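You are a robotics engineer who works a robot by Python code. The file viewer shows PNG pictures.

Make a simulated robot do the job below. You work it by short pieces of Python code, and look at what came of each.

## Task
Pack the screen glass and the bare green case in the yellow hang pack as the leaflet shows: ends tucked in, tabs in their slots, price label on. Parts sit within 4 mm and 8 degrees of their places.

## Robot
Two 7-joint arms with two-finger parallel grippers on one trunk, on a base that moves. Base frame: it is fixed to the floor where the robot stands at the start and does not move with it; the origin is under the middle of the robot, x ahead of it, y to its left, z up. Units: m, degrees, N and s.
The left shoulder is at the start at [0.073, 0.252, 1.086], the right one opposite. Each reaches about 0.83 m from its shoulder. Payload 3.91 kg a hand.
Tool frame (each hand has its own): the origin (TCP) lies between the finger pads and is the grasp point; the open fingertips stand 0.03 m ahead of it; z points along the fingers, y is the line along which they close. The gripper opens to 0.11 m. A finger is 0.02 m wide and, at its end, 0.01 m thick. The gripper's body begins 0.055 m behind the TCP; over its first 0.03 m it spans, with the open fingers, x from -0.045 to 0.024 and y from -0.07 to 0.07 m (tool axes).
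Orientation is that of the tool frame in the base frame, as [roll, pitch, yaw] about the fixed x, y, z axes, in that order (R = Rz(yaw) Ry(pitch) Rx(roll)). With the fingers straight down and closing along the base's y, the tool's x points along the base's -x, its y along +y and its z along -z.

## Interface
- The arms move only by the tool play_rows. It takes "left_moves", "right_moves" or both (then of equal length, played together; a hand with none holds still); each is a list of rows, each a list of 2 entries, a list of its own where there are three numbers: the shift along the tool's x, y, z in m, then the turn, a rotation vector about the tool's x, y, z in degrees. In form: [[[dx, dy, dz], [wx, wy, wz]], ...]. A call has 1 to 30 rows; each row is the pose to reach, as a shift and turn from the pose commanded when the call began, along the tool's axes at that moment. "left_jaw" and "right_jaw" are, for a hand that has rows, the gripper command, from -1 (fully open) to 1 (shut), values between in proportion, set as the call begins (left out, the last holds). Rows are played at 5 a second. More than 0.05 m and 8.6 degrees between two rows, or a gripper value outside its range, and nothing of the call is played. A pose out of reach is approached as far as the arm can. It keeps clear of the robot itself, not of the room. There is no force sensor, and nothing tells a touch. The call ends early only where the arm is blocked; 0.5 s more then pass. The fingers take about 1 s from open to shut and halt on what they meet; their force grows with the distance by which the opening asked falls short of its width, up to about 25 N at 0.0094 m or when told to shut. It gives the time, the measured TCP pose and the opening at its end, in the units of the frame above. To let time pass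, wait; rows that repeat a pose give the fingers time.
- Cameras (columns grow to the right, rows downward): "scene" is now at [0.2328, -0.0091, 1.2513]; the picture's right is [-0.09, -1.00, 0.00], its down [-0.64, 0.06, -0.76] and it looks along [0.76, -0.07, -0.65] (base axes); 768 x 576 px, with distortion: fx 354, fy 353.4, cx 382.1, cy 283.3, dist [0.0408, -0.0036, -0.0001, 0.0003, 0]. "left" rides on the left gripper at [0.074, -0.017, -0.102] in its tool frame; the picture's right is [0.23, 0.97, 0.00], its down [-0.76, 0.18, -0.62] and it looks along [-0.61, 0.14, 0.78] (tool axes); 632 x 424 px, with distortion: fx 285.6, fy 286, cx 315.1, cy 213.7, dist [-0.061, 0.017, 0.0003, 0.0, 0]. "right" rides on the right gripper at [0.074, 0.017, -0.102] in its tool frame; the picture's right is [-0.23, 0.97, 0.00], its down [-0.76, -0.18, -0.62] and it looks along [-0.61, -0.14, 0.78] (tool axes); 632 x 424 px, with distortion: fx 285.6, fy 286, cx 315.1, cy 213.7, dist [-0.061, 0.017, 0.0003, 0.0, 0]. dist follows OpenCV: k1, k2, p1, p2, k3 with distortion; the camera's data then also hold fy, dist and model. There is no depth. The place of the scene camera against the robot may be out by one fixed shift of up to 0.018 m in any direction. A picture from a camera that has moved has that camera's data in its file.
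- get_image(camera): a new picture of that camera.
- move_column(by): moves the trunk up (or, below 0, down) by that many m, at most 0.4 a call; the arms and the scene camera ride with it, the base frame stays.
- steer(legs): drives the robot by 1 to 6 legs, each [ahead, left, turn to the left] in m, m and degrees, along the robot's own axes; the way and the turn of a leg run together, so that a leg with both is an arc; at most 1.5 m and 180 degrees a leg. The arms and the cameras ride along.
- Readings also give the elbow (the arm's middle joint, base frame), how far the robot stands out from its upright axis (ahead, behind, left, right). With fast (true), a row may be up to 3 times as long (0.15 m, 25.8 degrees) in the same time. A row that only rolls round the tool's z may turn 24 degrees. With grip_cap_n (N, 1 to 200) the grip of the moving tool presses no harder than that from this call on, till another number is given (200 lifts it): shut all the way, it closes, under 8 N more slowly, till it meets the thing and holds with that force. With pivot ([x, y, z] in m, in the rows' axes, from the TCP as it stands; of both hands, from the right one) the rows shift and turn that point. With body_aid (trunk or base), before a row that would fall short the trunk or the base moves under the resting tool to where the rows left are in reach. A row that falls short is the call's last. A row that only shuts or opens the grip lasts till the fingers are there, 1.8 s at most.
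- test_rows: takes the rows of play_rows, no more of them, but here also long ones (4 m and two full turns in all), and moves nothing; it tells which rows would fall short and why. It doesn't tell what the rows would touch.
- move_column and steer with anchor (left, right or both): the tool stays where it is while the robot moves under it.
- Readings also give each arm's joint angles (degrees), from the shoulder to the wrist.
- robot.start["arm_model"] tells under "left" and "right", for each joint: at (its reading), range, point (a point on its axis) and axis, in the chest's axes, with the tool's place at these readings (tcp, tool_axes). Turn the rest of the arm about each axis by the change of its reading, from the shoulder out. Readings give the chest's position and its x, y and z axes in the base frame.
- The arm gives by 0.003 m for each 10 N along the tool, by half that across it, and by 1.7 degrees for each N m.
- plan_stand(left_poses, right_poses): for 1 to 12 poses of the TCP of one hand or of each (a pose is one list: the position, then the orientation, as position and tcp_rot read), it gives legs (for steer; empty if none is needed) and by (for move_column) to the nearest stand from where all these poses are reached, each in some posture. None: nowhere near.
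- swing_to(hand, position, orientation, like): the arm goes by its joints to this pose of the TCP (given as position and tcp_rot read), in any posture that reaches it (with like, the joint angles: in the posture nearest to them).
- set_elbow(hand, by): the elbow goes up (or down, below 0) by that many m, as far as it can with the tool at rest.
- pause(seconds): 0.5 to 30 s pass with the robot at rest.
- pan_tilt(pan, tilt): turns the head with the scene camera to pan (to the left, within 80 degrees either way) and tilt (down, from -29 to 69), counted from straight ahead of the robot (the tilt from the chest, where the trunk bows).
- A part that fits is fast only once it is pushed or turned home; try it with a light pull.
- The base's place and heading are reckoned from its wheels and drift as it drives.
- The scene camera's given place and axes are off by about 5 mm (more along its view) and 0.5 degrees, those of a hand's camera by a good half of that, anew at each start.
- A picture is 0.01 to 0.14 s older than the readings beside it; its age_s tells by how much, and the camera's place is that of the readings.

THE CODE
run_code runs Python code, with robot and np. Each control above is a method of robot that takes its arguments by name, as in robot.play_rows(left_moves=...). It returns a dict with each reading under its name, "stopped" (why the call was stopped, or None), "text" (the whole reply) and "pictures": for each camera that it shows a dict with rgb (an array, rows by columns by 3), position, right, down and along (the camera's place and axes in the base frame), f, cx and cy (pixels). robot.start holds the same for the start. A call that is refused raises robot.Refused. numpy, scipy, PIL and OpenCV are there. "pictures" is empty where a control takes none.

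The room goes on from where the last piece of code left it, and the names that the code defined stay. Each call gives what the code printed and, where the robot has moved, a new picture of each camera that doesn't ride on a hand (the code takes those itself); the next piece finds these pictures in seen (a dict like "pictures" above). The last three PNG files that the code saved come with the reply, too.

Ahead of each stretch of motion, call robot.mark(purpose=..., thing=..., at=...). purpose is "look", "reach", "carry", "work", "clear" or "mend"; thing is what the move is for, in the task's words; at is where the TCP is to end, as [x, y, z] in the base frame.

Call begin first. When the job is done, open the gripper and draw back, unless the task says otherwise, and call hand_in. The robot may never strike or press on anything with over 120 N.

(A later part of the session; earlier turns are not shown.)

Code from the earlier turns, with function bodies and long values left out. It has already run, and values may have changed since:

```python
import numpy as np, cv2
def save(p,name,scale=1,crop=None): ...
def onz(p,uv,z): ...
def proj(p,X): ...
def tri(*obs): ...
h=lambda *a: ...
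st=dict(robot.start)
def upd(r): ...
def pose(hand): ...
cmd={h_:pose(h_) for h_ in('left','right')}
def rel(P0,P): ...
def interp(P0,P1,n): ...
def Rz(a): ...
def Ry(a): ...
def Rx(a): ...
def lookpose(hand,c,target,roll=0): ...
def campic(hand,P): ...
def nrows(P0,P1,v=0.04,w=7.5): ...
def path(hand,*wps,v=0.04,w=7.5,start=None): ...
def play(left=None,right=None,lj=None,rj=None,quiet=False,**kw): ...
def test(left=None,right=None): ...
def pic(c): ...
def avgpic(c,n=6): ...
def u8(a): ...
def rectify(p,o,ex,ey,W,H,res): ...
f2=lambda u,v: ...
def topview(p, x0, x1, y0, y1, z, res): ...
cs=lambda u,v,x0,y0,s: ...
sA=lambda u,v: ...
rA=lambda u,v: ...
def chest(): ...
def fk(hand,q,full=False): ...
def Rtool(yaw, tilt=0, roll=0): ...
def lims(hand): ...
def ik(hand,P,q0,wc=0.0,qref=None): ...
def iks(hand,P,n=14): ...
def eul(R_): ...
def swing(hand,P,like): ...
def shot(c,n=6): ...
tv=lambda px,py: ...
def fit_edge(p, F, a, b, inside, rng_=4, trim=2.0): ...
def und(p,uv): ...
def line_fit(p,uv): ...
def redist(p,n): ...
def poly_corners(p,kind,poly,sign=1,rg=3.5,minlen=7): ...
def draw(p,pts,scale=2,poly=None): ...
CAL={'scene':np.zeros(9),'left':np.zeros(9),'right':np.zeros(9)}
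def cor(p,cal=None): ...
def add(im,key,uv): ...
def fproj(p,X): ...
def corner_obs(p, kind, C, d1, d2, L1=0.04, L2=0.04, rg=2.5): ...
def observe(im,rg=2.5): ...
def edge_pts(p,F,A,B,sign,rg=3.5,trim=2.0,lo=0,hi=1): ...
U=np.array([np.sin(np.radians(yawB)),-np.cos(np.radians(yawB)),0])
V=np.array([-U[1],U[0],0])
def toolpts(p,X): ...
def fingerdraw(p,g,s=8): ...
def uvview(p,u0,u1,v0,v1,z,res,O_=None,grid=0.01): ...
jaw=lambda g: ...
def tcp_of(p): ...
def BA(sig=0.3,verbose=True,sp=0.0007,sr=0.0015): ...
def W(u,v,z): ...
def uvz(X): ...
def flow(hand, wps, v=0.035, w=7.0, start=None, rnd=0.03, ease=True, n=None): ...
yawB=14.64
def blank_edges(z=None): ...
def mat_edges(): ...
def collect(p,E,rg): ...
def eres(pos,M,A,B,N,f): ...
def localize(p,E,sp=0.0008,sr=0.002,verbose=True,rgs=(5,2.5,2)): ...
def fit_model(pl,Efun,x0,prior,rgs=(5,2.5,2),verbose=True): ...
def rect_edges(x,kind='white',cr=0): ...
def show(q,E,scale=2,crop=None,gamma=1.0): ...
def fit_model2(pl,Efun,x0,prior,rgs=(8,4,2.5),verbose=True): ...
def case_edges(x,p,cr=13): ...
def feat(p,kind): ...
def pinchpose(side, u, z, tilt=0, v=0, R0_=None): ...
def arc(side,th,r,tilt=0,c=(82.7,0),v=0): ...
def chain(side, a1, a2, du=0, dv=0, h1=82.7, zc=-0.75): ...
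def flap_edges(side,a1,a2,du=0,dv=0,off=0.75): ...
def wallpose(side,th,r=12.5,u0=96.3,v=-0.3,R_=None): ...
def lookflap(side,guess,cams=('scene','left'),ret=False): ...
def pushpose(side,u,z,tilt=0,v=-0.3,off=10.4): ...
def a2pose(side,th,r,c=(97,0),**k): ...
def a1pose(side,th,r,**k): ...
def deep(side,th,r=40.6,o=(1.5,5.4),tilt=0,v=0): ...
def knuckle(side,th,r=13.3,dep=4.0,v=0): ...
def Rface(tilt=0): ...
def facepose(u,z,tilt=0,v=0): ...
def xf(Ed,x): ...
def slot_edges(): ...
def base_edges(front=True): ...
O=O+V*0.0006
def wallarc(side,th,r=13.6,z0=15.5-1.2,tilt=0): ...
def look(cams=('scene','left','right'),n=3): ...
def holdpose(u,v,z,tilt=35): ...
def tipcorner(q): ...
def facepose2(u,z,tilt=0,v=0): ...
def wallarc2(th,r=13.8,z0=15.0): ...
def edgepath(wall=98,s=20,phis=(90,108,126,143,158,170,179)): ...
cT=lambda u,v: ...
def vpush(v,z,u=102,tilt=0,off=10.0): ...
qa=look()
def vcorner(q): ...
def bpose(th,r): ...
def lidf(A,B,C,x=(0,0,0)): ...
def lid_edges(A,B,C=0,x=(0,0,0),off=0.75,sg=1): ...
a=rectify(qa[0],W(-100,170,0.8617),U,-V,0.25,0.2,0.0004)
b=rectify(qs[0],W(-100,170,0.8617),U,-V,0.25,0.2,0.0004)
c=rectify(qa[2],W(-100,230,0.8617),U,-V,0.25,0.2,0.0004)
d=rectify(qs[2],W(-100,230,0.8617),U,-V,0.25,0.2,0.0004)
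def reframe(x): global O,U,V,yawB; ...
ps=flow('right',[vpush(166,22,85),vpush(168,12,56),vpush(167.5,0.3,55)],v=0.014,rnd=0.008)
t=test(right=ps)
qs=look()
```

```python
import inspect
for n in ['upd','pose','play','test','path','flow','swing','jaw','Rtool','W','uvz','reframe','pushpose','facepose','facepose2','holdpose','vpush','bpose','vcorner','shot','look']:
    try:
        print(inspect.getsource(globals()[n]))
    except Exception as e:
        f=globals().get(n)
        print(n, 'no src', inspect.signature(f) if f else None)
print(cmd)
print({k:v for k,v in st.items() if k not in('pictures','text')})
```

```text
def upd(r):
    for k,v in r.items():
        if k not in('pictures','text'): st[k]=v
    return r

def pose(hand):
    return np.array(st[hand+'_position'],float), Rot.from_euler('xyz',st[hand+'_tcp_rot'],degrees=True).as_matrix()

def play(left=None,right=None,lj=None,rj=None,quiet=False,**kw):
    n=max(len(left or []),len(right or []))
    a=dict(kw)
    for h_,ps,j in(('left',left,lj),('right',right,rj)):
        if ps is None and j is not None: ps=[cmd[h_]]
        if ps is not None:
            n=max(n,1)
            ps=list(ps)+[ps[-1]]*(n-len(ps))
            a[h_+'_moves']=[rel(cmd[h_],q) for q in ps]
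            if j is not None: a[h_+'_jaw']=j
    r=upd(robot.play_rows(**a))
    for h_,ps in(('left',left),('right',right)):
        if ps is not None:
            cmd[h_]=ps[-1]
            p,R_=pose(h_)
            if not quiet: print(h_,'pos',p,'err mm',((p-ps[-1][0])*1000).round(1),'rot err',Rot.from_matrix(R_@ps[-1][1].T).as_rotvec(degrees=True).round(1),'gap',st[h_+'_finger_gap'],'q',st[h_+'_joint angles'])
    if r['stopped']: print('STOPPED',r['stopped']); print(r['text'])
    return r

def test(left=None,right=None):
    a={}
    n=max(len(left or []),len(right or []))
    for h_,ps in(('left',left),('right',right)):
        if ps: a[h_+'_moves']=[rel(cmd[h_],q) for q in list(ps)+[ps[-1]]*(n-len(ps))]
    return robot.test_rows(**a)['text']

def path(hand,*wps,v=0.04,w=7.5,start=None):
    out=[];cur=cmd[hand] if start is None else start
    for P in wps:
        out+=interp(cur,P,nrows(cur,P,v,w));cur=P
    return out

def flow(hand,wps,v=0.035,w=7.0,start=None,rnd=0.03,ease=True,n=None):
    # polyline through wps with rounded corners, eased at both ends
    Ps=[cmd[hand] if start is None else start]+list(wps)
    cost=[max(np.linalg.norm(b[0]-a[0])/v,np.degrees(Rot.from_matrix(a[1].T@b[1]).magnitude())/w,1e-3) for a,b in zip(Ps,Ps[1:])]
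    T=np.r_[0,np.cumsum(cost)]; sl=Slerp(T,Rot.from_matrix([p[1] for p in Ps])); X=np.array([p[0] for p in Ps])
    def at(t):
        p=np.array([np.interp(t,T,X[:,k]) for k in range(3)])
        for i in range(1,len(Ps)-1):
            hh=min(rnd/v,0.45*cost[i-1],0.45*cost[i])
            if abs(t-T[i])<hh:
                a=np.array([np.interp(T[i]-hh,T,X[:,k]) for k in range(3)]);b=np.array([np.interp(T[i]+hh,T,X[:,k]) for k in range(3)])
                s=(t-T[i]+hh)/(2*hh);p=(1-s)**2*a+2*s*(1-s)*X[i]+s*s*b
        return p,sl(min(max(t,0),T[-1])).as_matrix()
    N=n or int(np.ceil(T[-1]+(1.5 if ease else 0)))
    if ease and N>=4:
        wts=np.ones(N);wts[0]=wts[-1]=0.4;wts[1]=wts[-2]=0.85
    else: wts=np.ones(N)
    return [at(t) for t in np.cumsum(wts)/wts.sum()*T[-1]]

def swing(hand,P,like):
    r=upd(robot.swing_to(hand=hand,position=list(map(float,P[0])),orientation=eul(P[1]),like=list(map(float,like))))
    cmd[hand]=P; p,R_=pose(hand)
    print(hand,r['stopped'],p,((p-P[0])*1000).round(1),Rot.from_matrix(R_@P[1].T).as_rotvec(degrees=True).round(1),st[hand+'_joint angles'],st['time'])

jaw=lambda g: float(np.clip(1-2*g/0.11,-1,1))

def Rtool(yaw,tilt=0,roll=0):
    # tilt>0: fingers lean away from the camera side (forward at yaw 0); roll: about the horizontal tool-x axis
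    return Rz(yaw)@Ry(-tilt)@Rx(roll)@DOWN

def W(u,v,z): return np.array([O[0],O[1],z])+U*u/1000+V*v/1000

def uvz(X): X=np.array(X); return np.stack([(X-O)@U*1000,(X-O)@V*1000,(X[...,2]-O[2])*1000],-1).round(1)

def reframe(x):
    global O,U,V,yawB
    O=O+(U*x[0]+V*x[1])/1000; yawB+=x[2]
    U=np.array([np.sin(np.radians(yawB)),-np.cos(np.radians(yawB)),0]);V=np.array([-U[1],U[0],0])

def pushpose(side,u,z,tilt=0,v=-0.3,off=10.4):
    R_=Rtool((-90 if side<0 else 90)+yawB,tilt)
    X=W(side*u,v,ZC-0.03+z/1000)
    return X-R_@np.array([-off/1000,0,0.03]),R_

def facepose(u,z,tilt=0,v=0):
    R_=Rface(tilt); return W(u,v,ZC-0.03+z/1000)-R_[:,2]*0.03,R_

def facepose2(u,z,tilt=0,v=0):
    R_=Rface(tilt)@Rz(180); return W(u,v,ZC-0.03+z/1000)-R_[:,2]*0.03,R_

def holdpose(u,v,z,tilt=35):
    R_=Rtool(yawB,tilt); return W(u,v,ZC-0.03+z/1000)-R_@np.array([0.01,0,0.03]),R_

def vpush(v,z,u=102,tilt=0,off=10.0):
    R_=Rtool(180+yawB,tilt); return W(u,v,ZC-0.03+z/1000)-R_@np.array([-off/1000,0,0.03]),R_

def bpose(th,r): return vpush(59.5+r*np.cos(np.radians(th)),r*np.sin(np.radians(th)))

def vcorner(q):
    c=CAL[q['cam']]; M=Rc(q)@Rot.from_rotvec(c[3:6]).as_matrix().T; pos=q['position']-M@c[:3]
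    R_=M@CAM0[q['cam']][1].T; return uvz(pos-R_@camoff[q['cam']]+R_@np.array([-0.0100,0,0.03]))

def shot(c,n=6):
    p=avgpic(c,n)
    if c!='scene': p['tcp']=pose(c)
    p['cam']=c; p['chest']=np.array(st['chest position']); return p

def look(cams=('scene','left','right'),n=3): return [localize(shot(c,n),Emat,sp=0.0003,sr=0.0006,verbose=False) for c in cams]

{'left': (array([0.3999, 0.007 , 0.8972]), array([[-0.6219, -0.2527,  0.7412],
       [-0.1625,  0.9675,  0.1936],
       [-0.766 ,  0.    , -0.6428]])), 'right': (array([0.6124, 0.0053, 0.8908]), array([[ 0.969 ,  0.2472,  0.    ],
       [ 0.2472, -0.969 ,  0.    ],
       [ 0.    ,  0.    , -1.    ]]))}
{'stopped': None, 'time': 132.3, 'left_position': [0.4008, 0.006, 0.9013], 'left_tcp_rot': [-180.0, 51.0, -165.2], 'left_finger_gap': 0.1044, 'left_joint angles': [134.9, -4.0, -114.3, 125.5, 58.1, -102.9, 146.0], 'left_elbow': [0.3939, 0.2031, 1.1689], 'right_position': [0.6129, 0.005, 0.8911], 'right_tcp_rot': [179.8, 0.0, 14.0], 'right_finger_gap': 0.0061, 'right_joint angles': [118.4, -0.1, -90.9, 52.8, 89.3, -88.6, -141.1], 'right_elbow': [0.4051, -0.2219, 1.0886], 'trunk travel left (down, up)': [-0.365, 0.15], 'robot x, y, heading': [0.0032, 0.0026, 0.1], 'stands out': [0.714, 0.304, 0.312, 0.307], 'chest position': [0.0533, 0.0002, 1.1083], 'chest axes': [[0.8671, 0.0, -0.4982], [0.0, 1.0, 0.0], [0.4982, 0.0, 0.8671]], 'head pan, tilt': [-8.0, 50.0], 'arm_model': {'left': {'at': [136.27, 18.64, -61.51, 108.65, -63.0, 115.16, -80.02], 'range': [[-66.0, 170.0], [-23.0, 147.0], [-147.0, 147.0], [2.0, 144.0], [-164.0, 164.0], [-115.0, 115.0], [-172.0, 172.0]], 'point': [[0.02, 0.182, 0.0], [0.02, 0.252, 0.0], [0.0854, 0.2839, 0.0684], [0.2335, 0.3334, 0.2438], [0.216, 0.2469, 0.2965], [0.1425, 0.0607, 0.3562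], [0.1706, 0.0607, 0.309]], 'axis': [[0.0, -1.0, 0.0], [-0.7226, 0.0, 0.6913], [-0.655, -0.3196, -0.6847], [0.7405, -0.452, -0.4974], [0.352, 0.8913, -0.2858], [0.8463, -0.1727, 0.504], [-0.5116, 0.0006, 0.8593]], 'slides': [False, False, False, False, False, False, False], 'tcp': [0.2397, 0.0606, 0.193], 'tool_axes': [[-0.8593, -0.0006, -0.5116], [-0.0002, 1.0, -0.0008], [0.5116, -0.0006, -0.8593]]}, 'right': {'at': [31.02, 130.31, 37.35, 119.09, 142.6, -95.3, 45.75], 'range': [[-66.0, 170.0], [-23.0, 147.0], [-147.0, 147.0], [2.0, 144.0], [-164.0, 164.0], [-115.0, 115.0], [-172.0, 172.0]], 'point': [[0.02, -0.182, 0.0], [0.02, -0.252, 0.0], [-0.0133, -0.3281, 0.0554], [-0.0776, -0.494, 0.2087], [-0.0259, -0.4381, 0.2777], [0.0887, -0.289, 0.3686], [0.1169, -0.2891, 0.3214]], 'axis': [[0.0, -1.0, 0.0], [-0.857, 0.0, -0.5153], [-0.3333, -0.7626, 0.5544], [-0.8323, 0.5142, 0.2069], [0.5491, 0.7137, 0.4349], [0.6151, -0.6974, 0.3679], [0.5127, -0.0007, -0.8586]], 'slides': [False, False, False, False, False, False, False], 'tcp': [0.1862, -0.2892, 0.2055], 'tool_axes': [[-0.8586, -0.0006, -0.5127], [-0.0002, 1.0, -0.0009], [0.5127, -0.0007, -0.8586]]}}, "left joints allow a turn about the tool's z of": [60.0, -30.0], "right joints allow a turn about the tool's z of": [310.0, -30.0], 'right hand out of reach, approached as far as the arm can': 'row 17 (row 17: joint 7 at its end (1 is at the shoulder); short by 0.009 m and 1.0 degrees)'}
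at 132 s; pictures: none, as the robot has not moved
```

```python
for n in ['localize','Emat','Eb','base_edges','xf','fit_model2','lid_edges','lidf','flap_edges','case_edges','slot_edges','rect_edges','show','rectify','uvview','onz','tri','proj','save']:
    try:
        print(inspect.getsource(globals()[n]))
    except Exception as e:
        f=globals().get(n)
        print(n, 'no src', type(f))
qs=look()
for q in qs: save(q['rgb'],'cur_'+q['cam']+'.png',2)
print(O,yawB)
```

```text
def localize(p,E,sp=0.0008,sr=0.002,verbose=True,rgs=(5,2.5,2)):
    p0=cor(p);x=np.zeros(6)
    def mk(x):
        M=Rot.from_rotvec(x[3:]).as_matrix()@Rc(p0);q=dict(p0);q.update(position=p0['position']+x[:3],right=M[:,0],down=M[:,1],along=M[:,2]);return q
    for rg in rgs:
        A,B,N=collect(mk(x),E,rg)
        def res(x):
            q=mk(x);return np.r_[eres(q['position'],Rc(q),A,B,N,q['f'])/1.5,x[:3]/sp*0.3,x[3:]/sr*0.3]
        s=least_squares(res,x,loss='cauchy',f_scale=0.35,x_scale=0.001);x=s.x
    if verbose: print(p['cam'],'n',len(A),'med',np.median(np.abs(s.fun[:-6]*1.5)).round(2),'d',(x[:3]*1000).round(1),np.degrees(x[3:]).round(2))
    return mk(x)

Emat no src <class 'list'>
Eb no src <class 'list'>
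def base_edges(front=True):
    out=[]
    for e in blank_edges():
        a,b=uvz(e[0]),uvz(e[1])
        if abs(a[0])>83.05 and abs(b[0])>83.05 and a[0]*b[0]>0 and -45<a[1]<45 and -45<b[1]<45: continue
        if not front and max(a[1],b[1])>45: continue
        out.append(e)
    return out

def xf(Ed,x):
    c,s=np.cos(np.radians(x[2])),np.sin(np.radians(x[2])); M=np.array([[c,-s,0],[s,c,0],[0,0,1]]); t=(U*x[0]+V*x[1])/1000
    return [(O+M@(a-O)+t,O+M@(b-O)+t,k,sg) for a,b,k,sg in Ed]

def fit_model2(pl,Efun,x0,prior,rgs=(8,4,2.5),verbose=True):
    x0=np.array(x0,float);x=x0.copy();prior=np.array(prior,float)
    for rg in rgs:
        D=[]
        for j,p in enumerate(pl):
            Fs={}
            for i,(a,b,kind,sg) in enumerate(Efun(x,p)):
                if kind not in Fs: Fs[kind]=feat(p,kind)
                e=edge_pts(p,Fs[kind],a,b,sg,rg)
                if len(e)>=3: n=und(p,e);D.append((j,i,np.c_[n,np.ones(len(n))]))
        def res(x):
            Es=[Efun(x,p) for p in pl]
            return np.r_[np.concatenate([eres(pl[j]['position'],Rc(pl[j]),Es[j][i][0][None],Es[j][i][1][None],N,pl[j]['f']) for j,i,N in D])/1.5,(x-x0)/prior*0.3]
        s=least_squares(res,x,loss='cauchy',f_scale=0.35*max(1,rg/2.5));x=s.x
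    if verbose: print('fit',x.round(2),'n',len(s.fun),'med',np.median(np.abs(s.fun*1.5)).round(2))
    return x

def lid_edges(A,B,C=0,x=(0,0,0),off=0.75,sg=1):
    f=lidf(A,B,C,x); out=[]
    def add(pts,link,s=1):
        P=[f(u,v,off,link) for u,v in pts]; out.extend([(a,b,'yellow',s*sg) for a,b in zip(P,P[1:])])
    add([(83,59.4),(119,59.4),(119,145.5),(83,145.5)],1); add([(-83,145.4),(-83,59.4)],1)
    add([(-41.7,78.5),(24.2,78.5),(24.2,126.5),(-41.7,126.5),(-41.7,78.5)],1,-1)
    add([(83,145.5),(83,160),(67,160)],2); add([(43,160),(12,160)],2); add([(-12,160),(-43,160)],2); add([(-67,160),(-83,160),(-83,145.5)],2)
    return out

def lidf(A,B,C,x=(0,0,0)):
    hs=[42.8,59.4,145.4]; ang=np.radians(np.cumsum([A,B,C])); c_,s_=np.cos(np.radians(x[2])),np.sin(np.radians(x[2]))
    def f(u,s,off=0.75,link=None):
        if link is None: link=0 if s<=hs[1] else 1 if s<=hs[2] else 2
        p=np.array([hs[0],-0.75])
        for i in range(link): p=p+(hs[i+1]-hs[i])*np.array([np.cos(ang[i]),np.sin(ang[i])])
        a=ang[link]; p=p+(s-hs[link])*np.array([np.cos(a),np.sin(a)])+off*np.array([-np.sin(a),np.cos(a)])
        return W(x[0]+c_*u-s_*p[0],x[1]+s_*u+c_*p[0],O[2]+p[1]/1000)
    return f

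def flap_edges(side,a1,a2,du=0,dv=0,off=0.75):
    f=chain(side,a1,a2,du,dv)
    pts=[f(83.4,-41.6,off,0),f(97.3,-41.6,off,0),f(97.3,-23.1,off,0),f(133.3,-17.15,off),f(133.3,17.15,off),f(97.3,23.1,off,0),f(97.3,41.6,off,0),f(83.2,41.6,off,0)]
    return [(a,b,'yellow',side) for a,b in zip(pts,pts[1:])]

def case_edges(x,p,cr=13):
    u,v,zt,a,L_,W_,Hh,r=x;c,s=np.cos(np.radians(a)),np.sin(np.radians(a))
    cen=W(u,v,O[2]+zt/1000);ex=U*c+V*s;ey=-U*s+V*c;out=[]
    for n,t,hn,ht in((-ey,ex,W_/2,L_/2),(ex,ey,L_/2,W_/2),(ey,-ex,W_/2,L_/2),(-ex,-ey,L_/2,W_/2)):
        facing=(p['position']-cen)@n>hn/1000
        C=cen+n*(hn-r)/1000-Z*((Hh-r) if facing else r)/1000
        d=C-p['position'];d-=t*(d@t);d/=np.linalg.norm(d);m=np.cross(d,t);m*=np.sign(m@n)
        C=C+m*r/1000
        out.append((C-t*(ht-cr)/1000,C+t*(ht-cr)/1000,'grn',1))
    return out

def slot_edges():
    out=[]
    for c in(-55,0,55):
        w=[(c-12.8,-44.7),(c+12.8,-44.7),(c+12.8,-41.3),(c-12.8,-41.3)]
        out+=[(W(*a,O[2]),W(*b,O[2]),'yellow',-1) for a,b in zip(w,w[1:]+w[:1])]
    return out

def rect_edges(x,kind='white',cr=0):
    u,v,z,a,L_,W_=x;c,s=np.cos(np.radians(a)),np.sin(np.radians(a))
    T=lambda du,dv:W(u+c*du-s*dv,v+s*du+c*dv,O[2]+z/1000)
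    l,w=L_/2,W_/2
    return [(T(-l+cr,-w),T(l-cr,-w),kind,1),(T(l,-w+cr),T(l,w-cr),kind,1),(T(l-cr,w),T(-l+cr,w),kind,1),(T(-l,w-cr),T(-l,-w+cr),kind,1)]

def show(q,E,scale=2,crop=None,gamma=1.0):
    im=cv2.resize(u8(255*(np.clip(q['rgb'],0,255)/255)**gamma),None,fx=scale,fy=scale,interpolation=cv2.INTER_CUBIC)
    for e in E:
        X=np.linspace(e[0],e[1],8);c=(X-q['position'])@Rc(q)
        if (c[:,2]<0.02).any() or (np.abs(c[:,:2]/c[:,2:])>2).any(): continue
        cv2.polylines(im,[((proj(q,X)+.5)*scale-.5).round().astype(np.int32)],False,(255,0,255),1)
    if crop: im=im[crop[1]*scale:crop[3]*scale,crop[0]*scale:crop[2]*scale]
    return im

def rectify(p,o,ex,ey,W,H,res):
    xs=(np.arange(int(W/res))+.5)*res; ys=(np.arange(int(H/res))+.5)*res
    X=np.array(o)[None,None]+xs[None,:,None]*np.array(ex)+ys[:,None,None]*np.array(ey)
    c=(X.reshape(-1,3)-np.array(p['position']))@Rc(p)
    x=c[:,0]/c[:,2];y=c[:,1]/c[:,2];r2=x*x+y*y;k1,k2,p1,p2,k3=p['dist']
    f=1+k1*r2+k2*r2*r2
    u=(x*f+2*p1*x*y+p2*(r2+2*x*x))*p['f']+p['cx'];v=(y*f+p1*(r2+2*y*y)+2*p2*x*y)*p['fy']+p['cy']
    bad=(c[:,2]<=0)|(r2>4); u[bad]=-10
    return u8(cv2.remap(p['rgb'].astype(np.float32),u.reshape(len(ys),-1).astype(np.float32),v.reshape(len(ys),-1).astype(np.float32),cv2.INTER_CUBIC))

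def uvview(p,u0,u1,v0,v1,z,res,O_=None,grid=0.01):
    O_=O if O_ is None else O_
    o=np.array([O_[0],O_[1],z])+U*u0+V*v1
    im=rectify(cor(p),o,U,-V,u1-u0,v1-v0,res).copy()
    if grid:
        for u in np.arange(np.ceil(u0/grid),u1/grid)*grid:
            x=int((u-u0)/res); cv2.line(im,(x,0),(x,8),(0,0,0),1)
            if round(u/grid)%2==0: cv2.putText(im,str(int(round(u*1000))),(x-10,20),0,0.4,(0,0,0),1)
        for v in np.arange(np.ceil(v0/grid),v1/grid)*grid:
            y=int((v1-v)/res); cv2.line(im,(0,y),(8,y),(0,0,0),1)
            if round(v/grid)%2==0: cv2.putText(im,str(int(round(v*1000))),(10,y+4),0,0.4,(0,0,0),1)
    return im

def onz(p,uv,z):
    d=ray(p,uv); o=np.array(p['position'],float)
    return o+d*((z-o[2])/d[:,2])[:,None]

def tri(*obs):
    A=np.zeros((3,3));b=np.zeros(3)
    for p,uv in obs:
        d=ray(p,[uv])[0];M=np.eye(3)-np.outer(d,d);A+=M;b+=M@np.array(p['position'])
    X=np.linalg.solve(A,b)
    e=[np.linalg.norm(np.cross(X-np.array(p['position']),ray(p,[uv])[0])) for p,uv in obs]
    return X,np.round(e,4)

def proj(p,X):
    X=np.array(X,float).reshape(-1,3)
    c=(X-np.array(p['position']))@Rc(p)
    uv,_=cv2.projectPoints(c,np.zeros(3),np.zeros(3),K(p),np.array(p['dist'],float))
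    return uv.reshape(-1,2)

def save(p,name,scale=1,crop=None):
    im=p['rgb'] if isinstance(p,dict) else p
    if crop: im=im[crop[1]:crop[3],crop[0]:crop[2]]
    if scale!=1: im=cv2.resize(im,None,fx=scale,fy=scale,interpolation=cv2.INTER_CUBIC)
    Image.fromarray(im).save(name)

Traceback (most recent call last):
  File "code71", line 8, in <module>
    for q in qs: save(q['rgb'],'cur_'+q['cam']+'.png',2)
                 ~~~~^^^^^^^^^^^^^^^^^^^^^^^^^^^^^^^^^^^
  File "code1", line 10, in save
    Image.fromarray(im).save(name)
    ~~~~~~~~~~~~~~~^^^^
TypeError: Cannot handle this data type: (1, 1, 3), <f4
at 132 s; pictures: none, as the robot has not moved
```

```python
for q in qs: save(u8(q['rgb']),'cur_'+q['cam']+'.png',2)
print(O,yawB)
```

```text
[0.4268 0.0147 0.8617] 14.31
at 132 s; pictures: cur_scene.png, cur_left.png, cur_right.png
```

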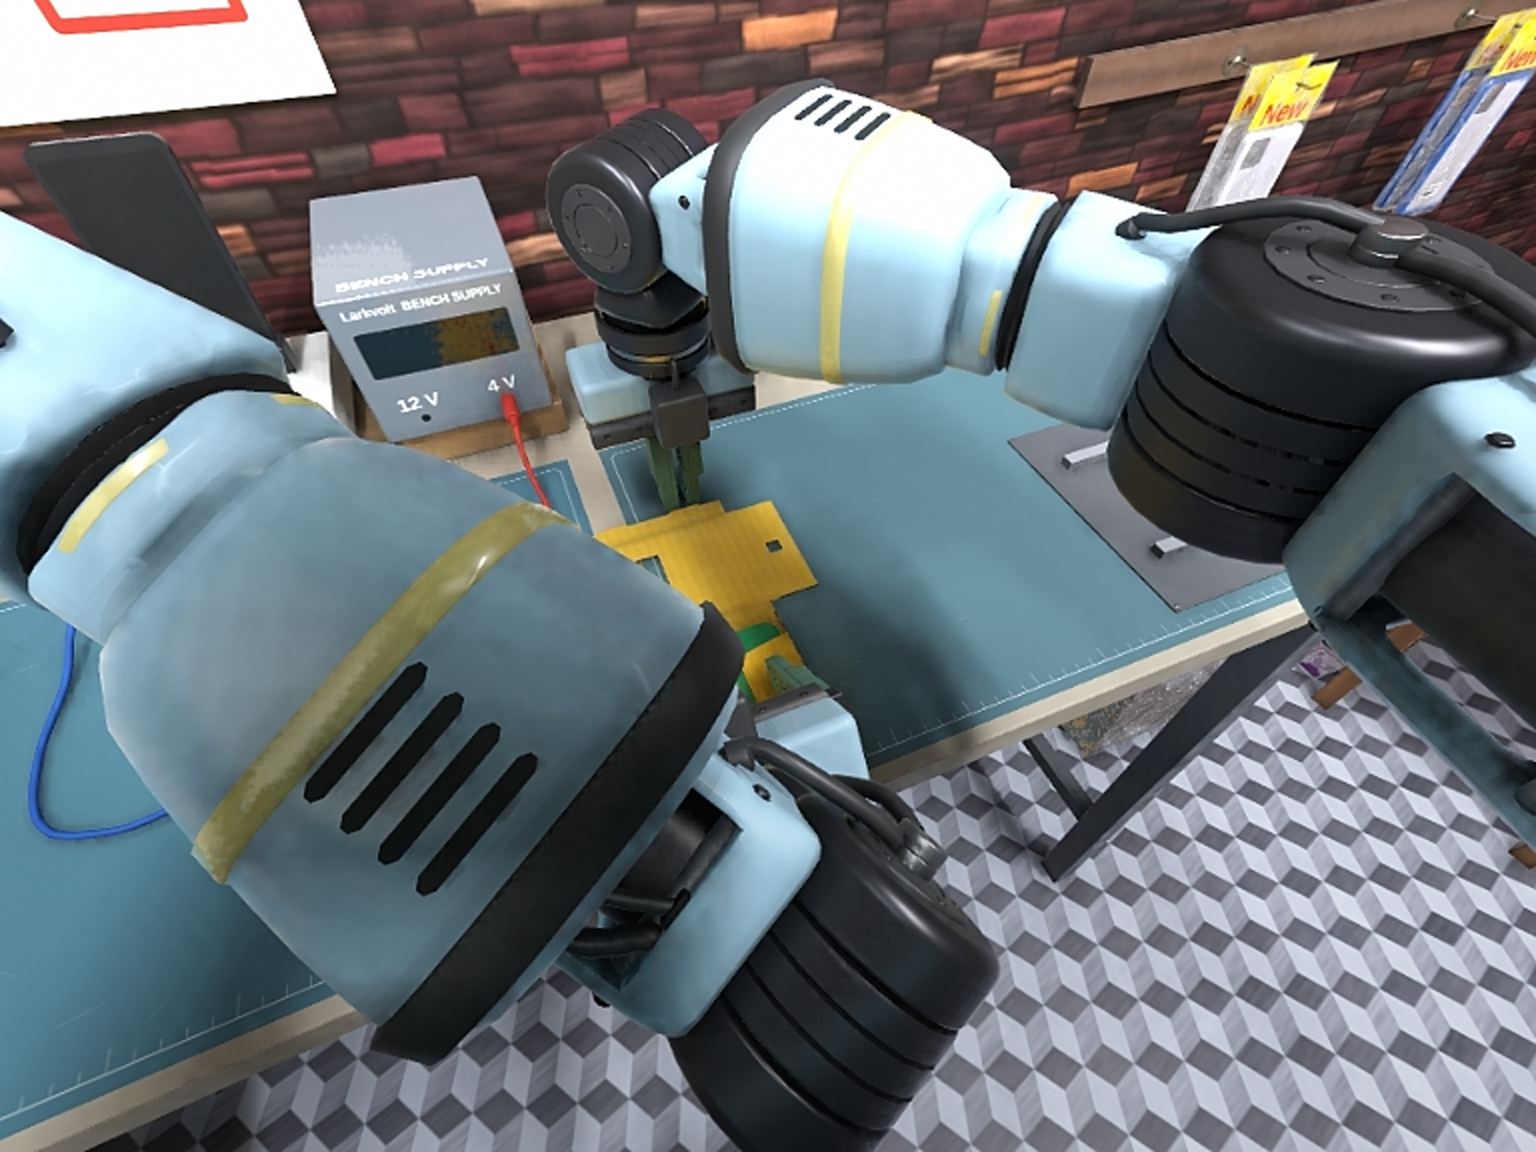

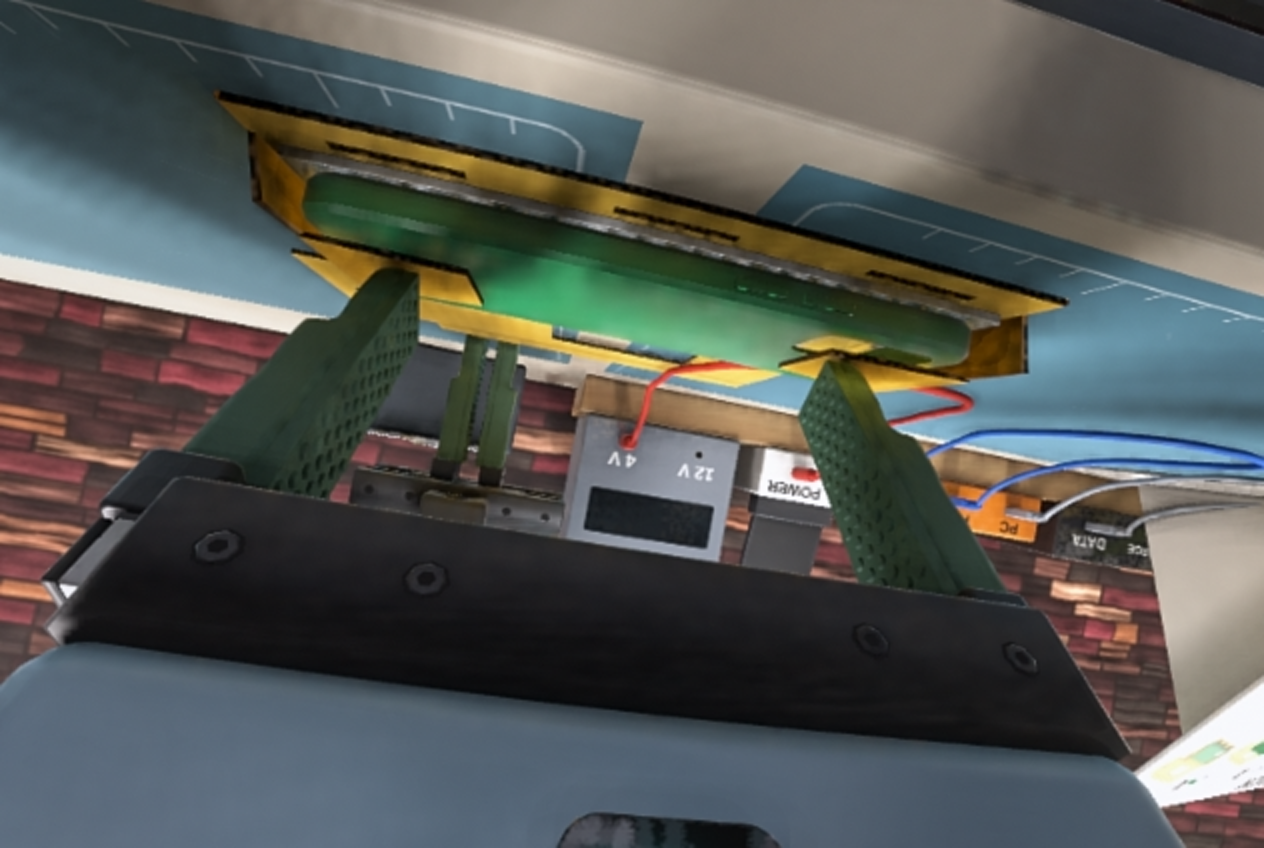

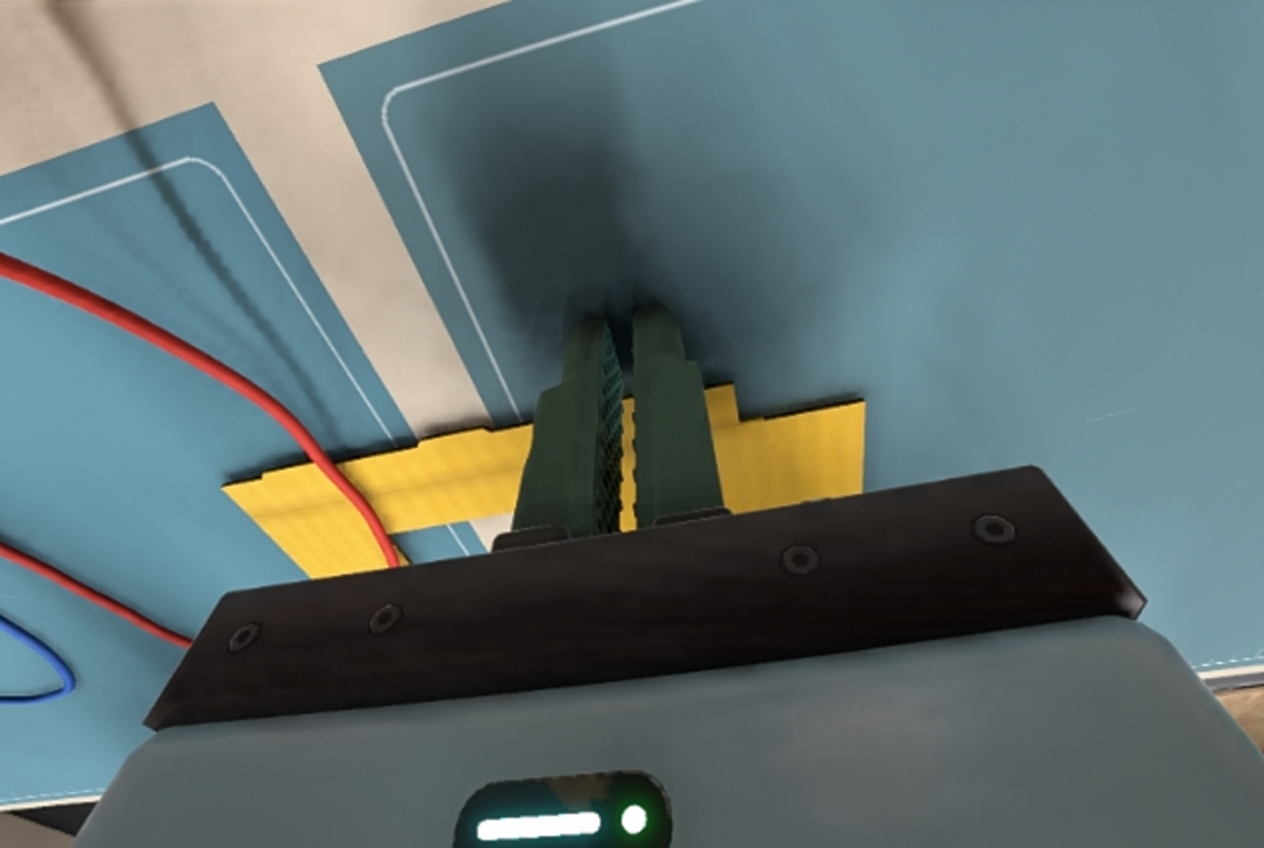

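```python
def tipp(th,depth=3.85,intf=2.0,drift=0.07):
    a=np.radians(th)
    return vpush(59.5+102.8*np.cos(a)+1.2-intf-drift*(th-2),0.75+102.8*np.sin(a)-depth,55)
rows=[vpush(164,0.3,55),tipp(1.9),tipp(2.2)]+[tipp(t) for t in (4,7,11,15.5,20,24.5,29,32)]
t=test(right=rows); print(t); assert t.startswith('every')
robot.mark(purpose='work',thing='front panel of the yellow hang pack (fold up)',at=list(map(float,rows[-1][0])))
play(right=rows)
qs=look()
for q in qs: save(u8(q['rgb']),'cur_'+q['cam']+'.png',2)
```

```text
every row is in reach
right pos [ 0.5932 -0.0005  0.9426] err mm [3.8 0.1 0.7] rot err [-0.3 -0.6 -0.3] gap 0.006 q [122.4, 4.3, -87.7, 62.8, 90.5, -93.2, -135.4]
at 135 s; pictures: scene, cur_scene.png, cur_left.png, cur_right.png
```

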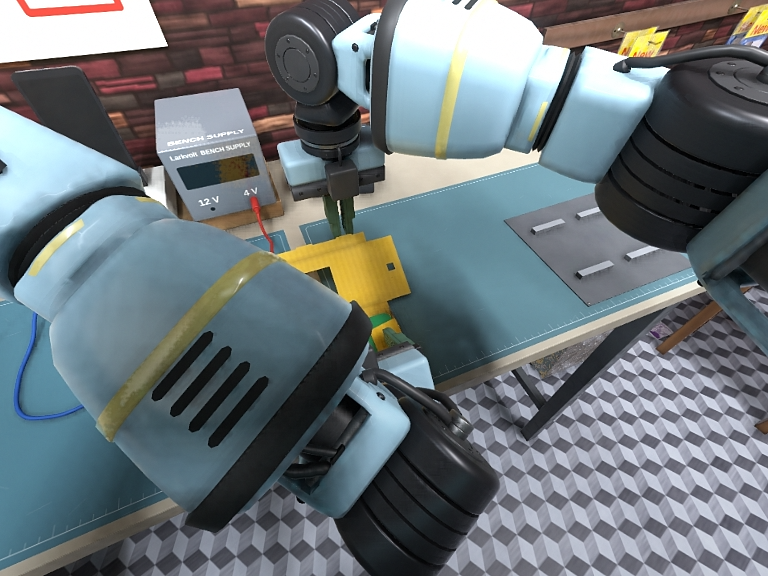

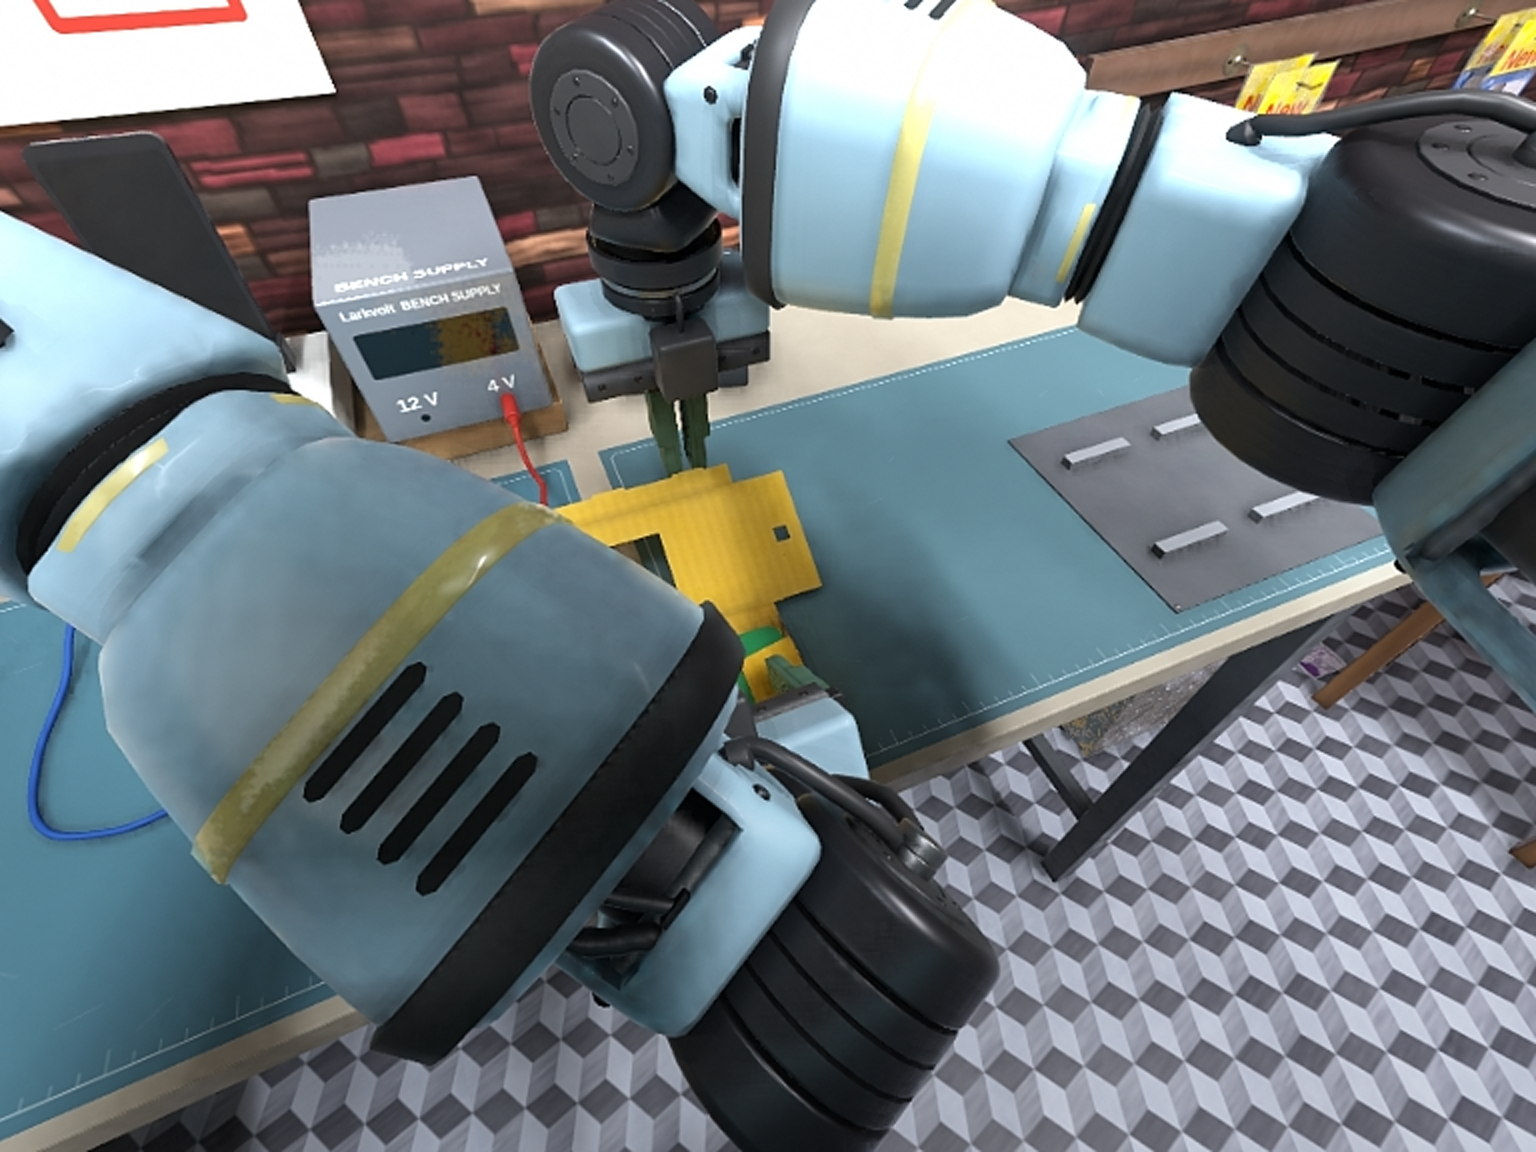

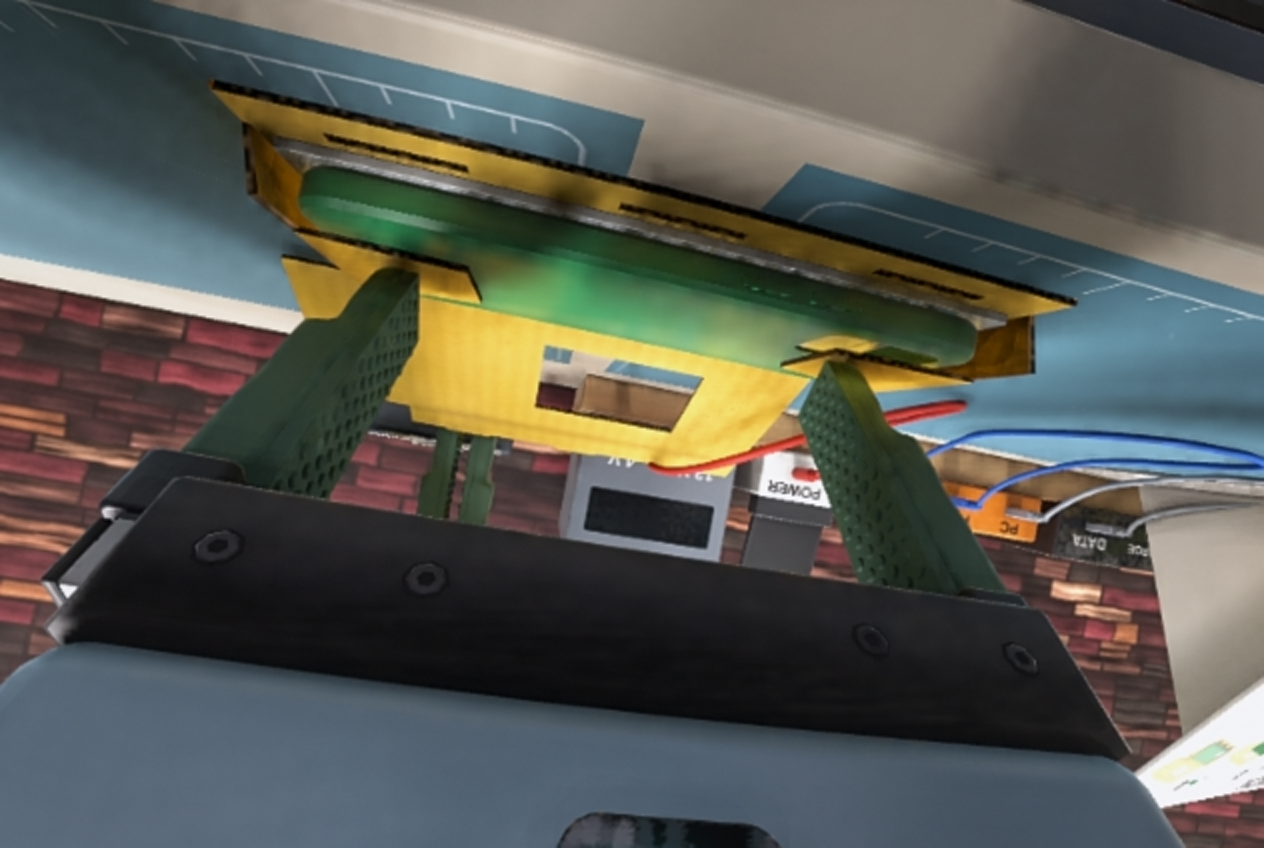

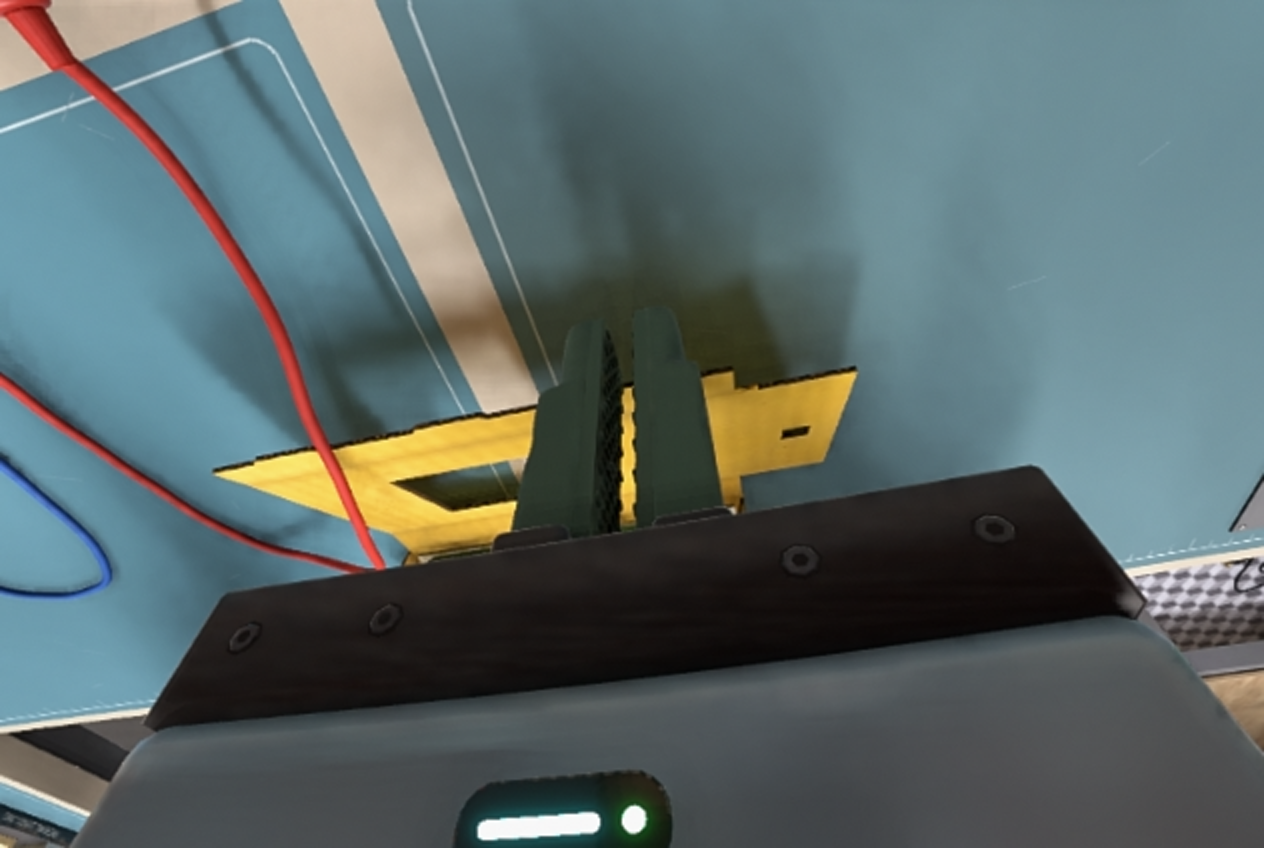

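```python
import os,glob
print(sorted(glob.glob('*.png'),key=os.path.getmtime))
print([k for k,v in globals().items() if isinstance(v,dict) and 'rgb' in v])
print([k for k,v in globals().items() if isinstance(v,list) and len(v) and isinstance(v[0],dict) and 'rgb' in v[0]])
p0=robot.start['pictures']
print(p0.keys())
save(u8(p0['scene']['rgb']),'start_scene.png',2)
q32=qs
save(u8(qs[1]['rgb']),'a.png',4,crop=(250,150,632,320))
```

```text
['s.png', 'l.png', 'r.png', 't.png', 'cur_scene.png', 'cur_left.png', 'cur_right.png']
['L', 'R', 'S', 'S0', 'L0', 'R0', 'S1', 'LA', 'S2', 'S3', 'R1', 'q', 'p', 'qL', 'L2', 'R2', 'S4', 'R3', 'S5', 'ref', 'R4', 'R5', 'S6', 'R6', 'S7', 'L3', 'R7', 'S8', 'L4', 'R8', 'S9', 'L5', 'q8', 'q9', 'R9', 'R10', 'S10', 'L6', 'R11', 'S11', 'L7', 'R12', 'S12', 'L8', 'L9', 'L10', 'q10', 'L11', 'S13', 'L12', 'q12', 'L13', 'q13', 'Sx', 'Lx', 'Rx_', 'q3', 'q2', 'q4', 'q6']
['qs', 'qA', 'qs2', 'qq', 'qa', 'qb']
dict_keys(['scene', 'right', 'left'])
at 135 s; pictures: start_scene.png, a.png
```

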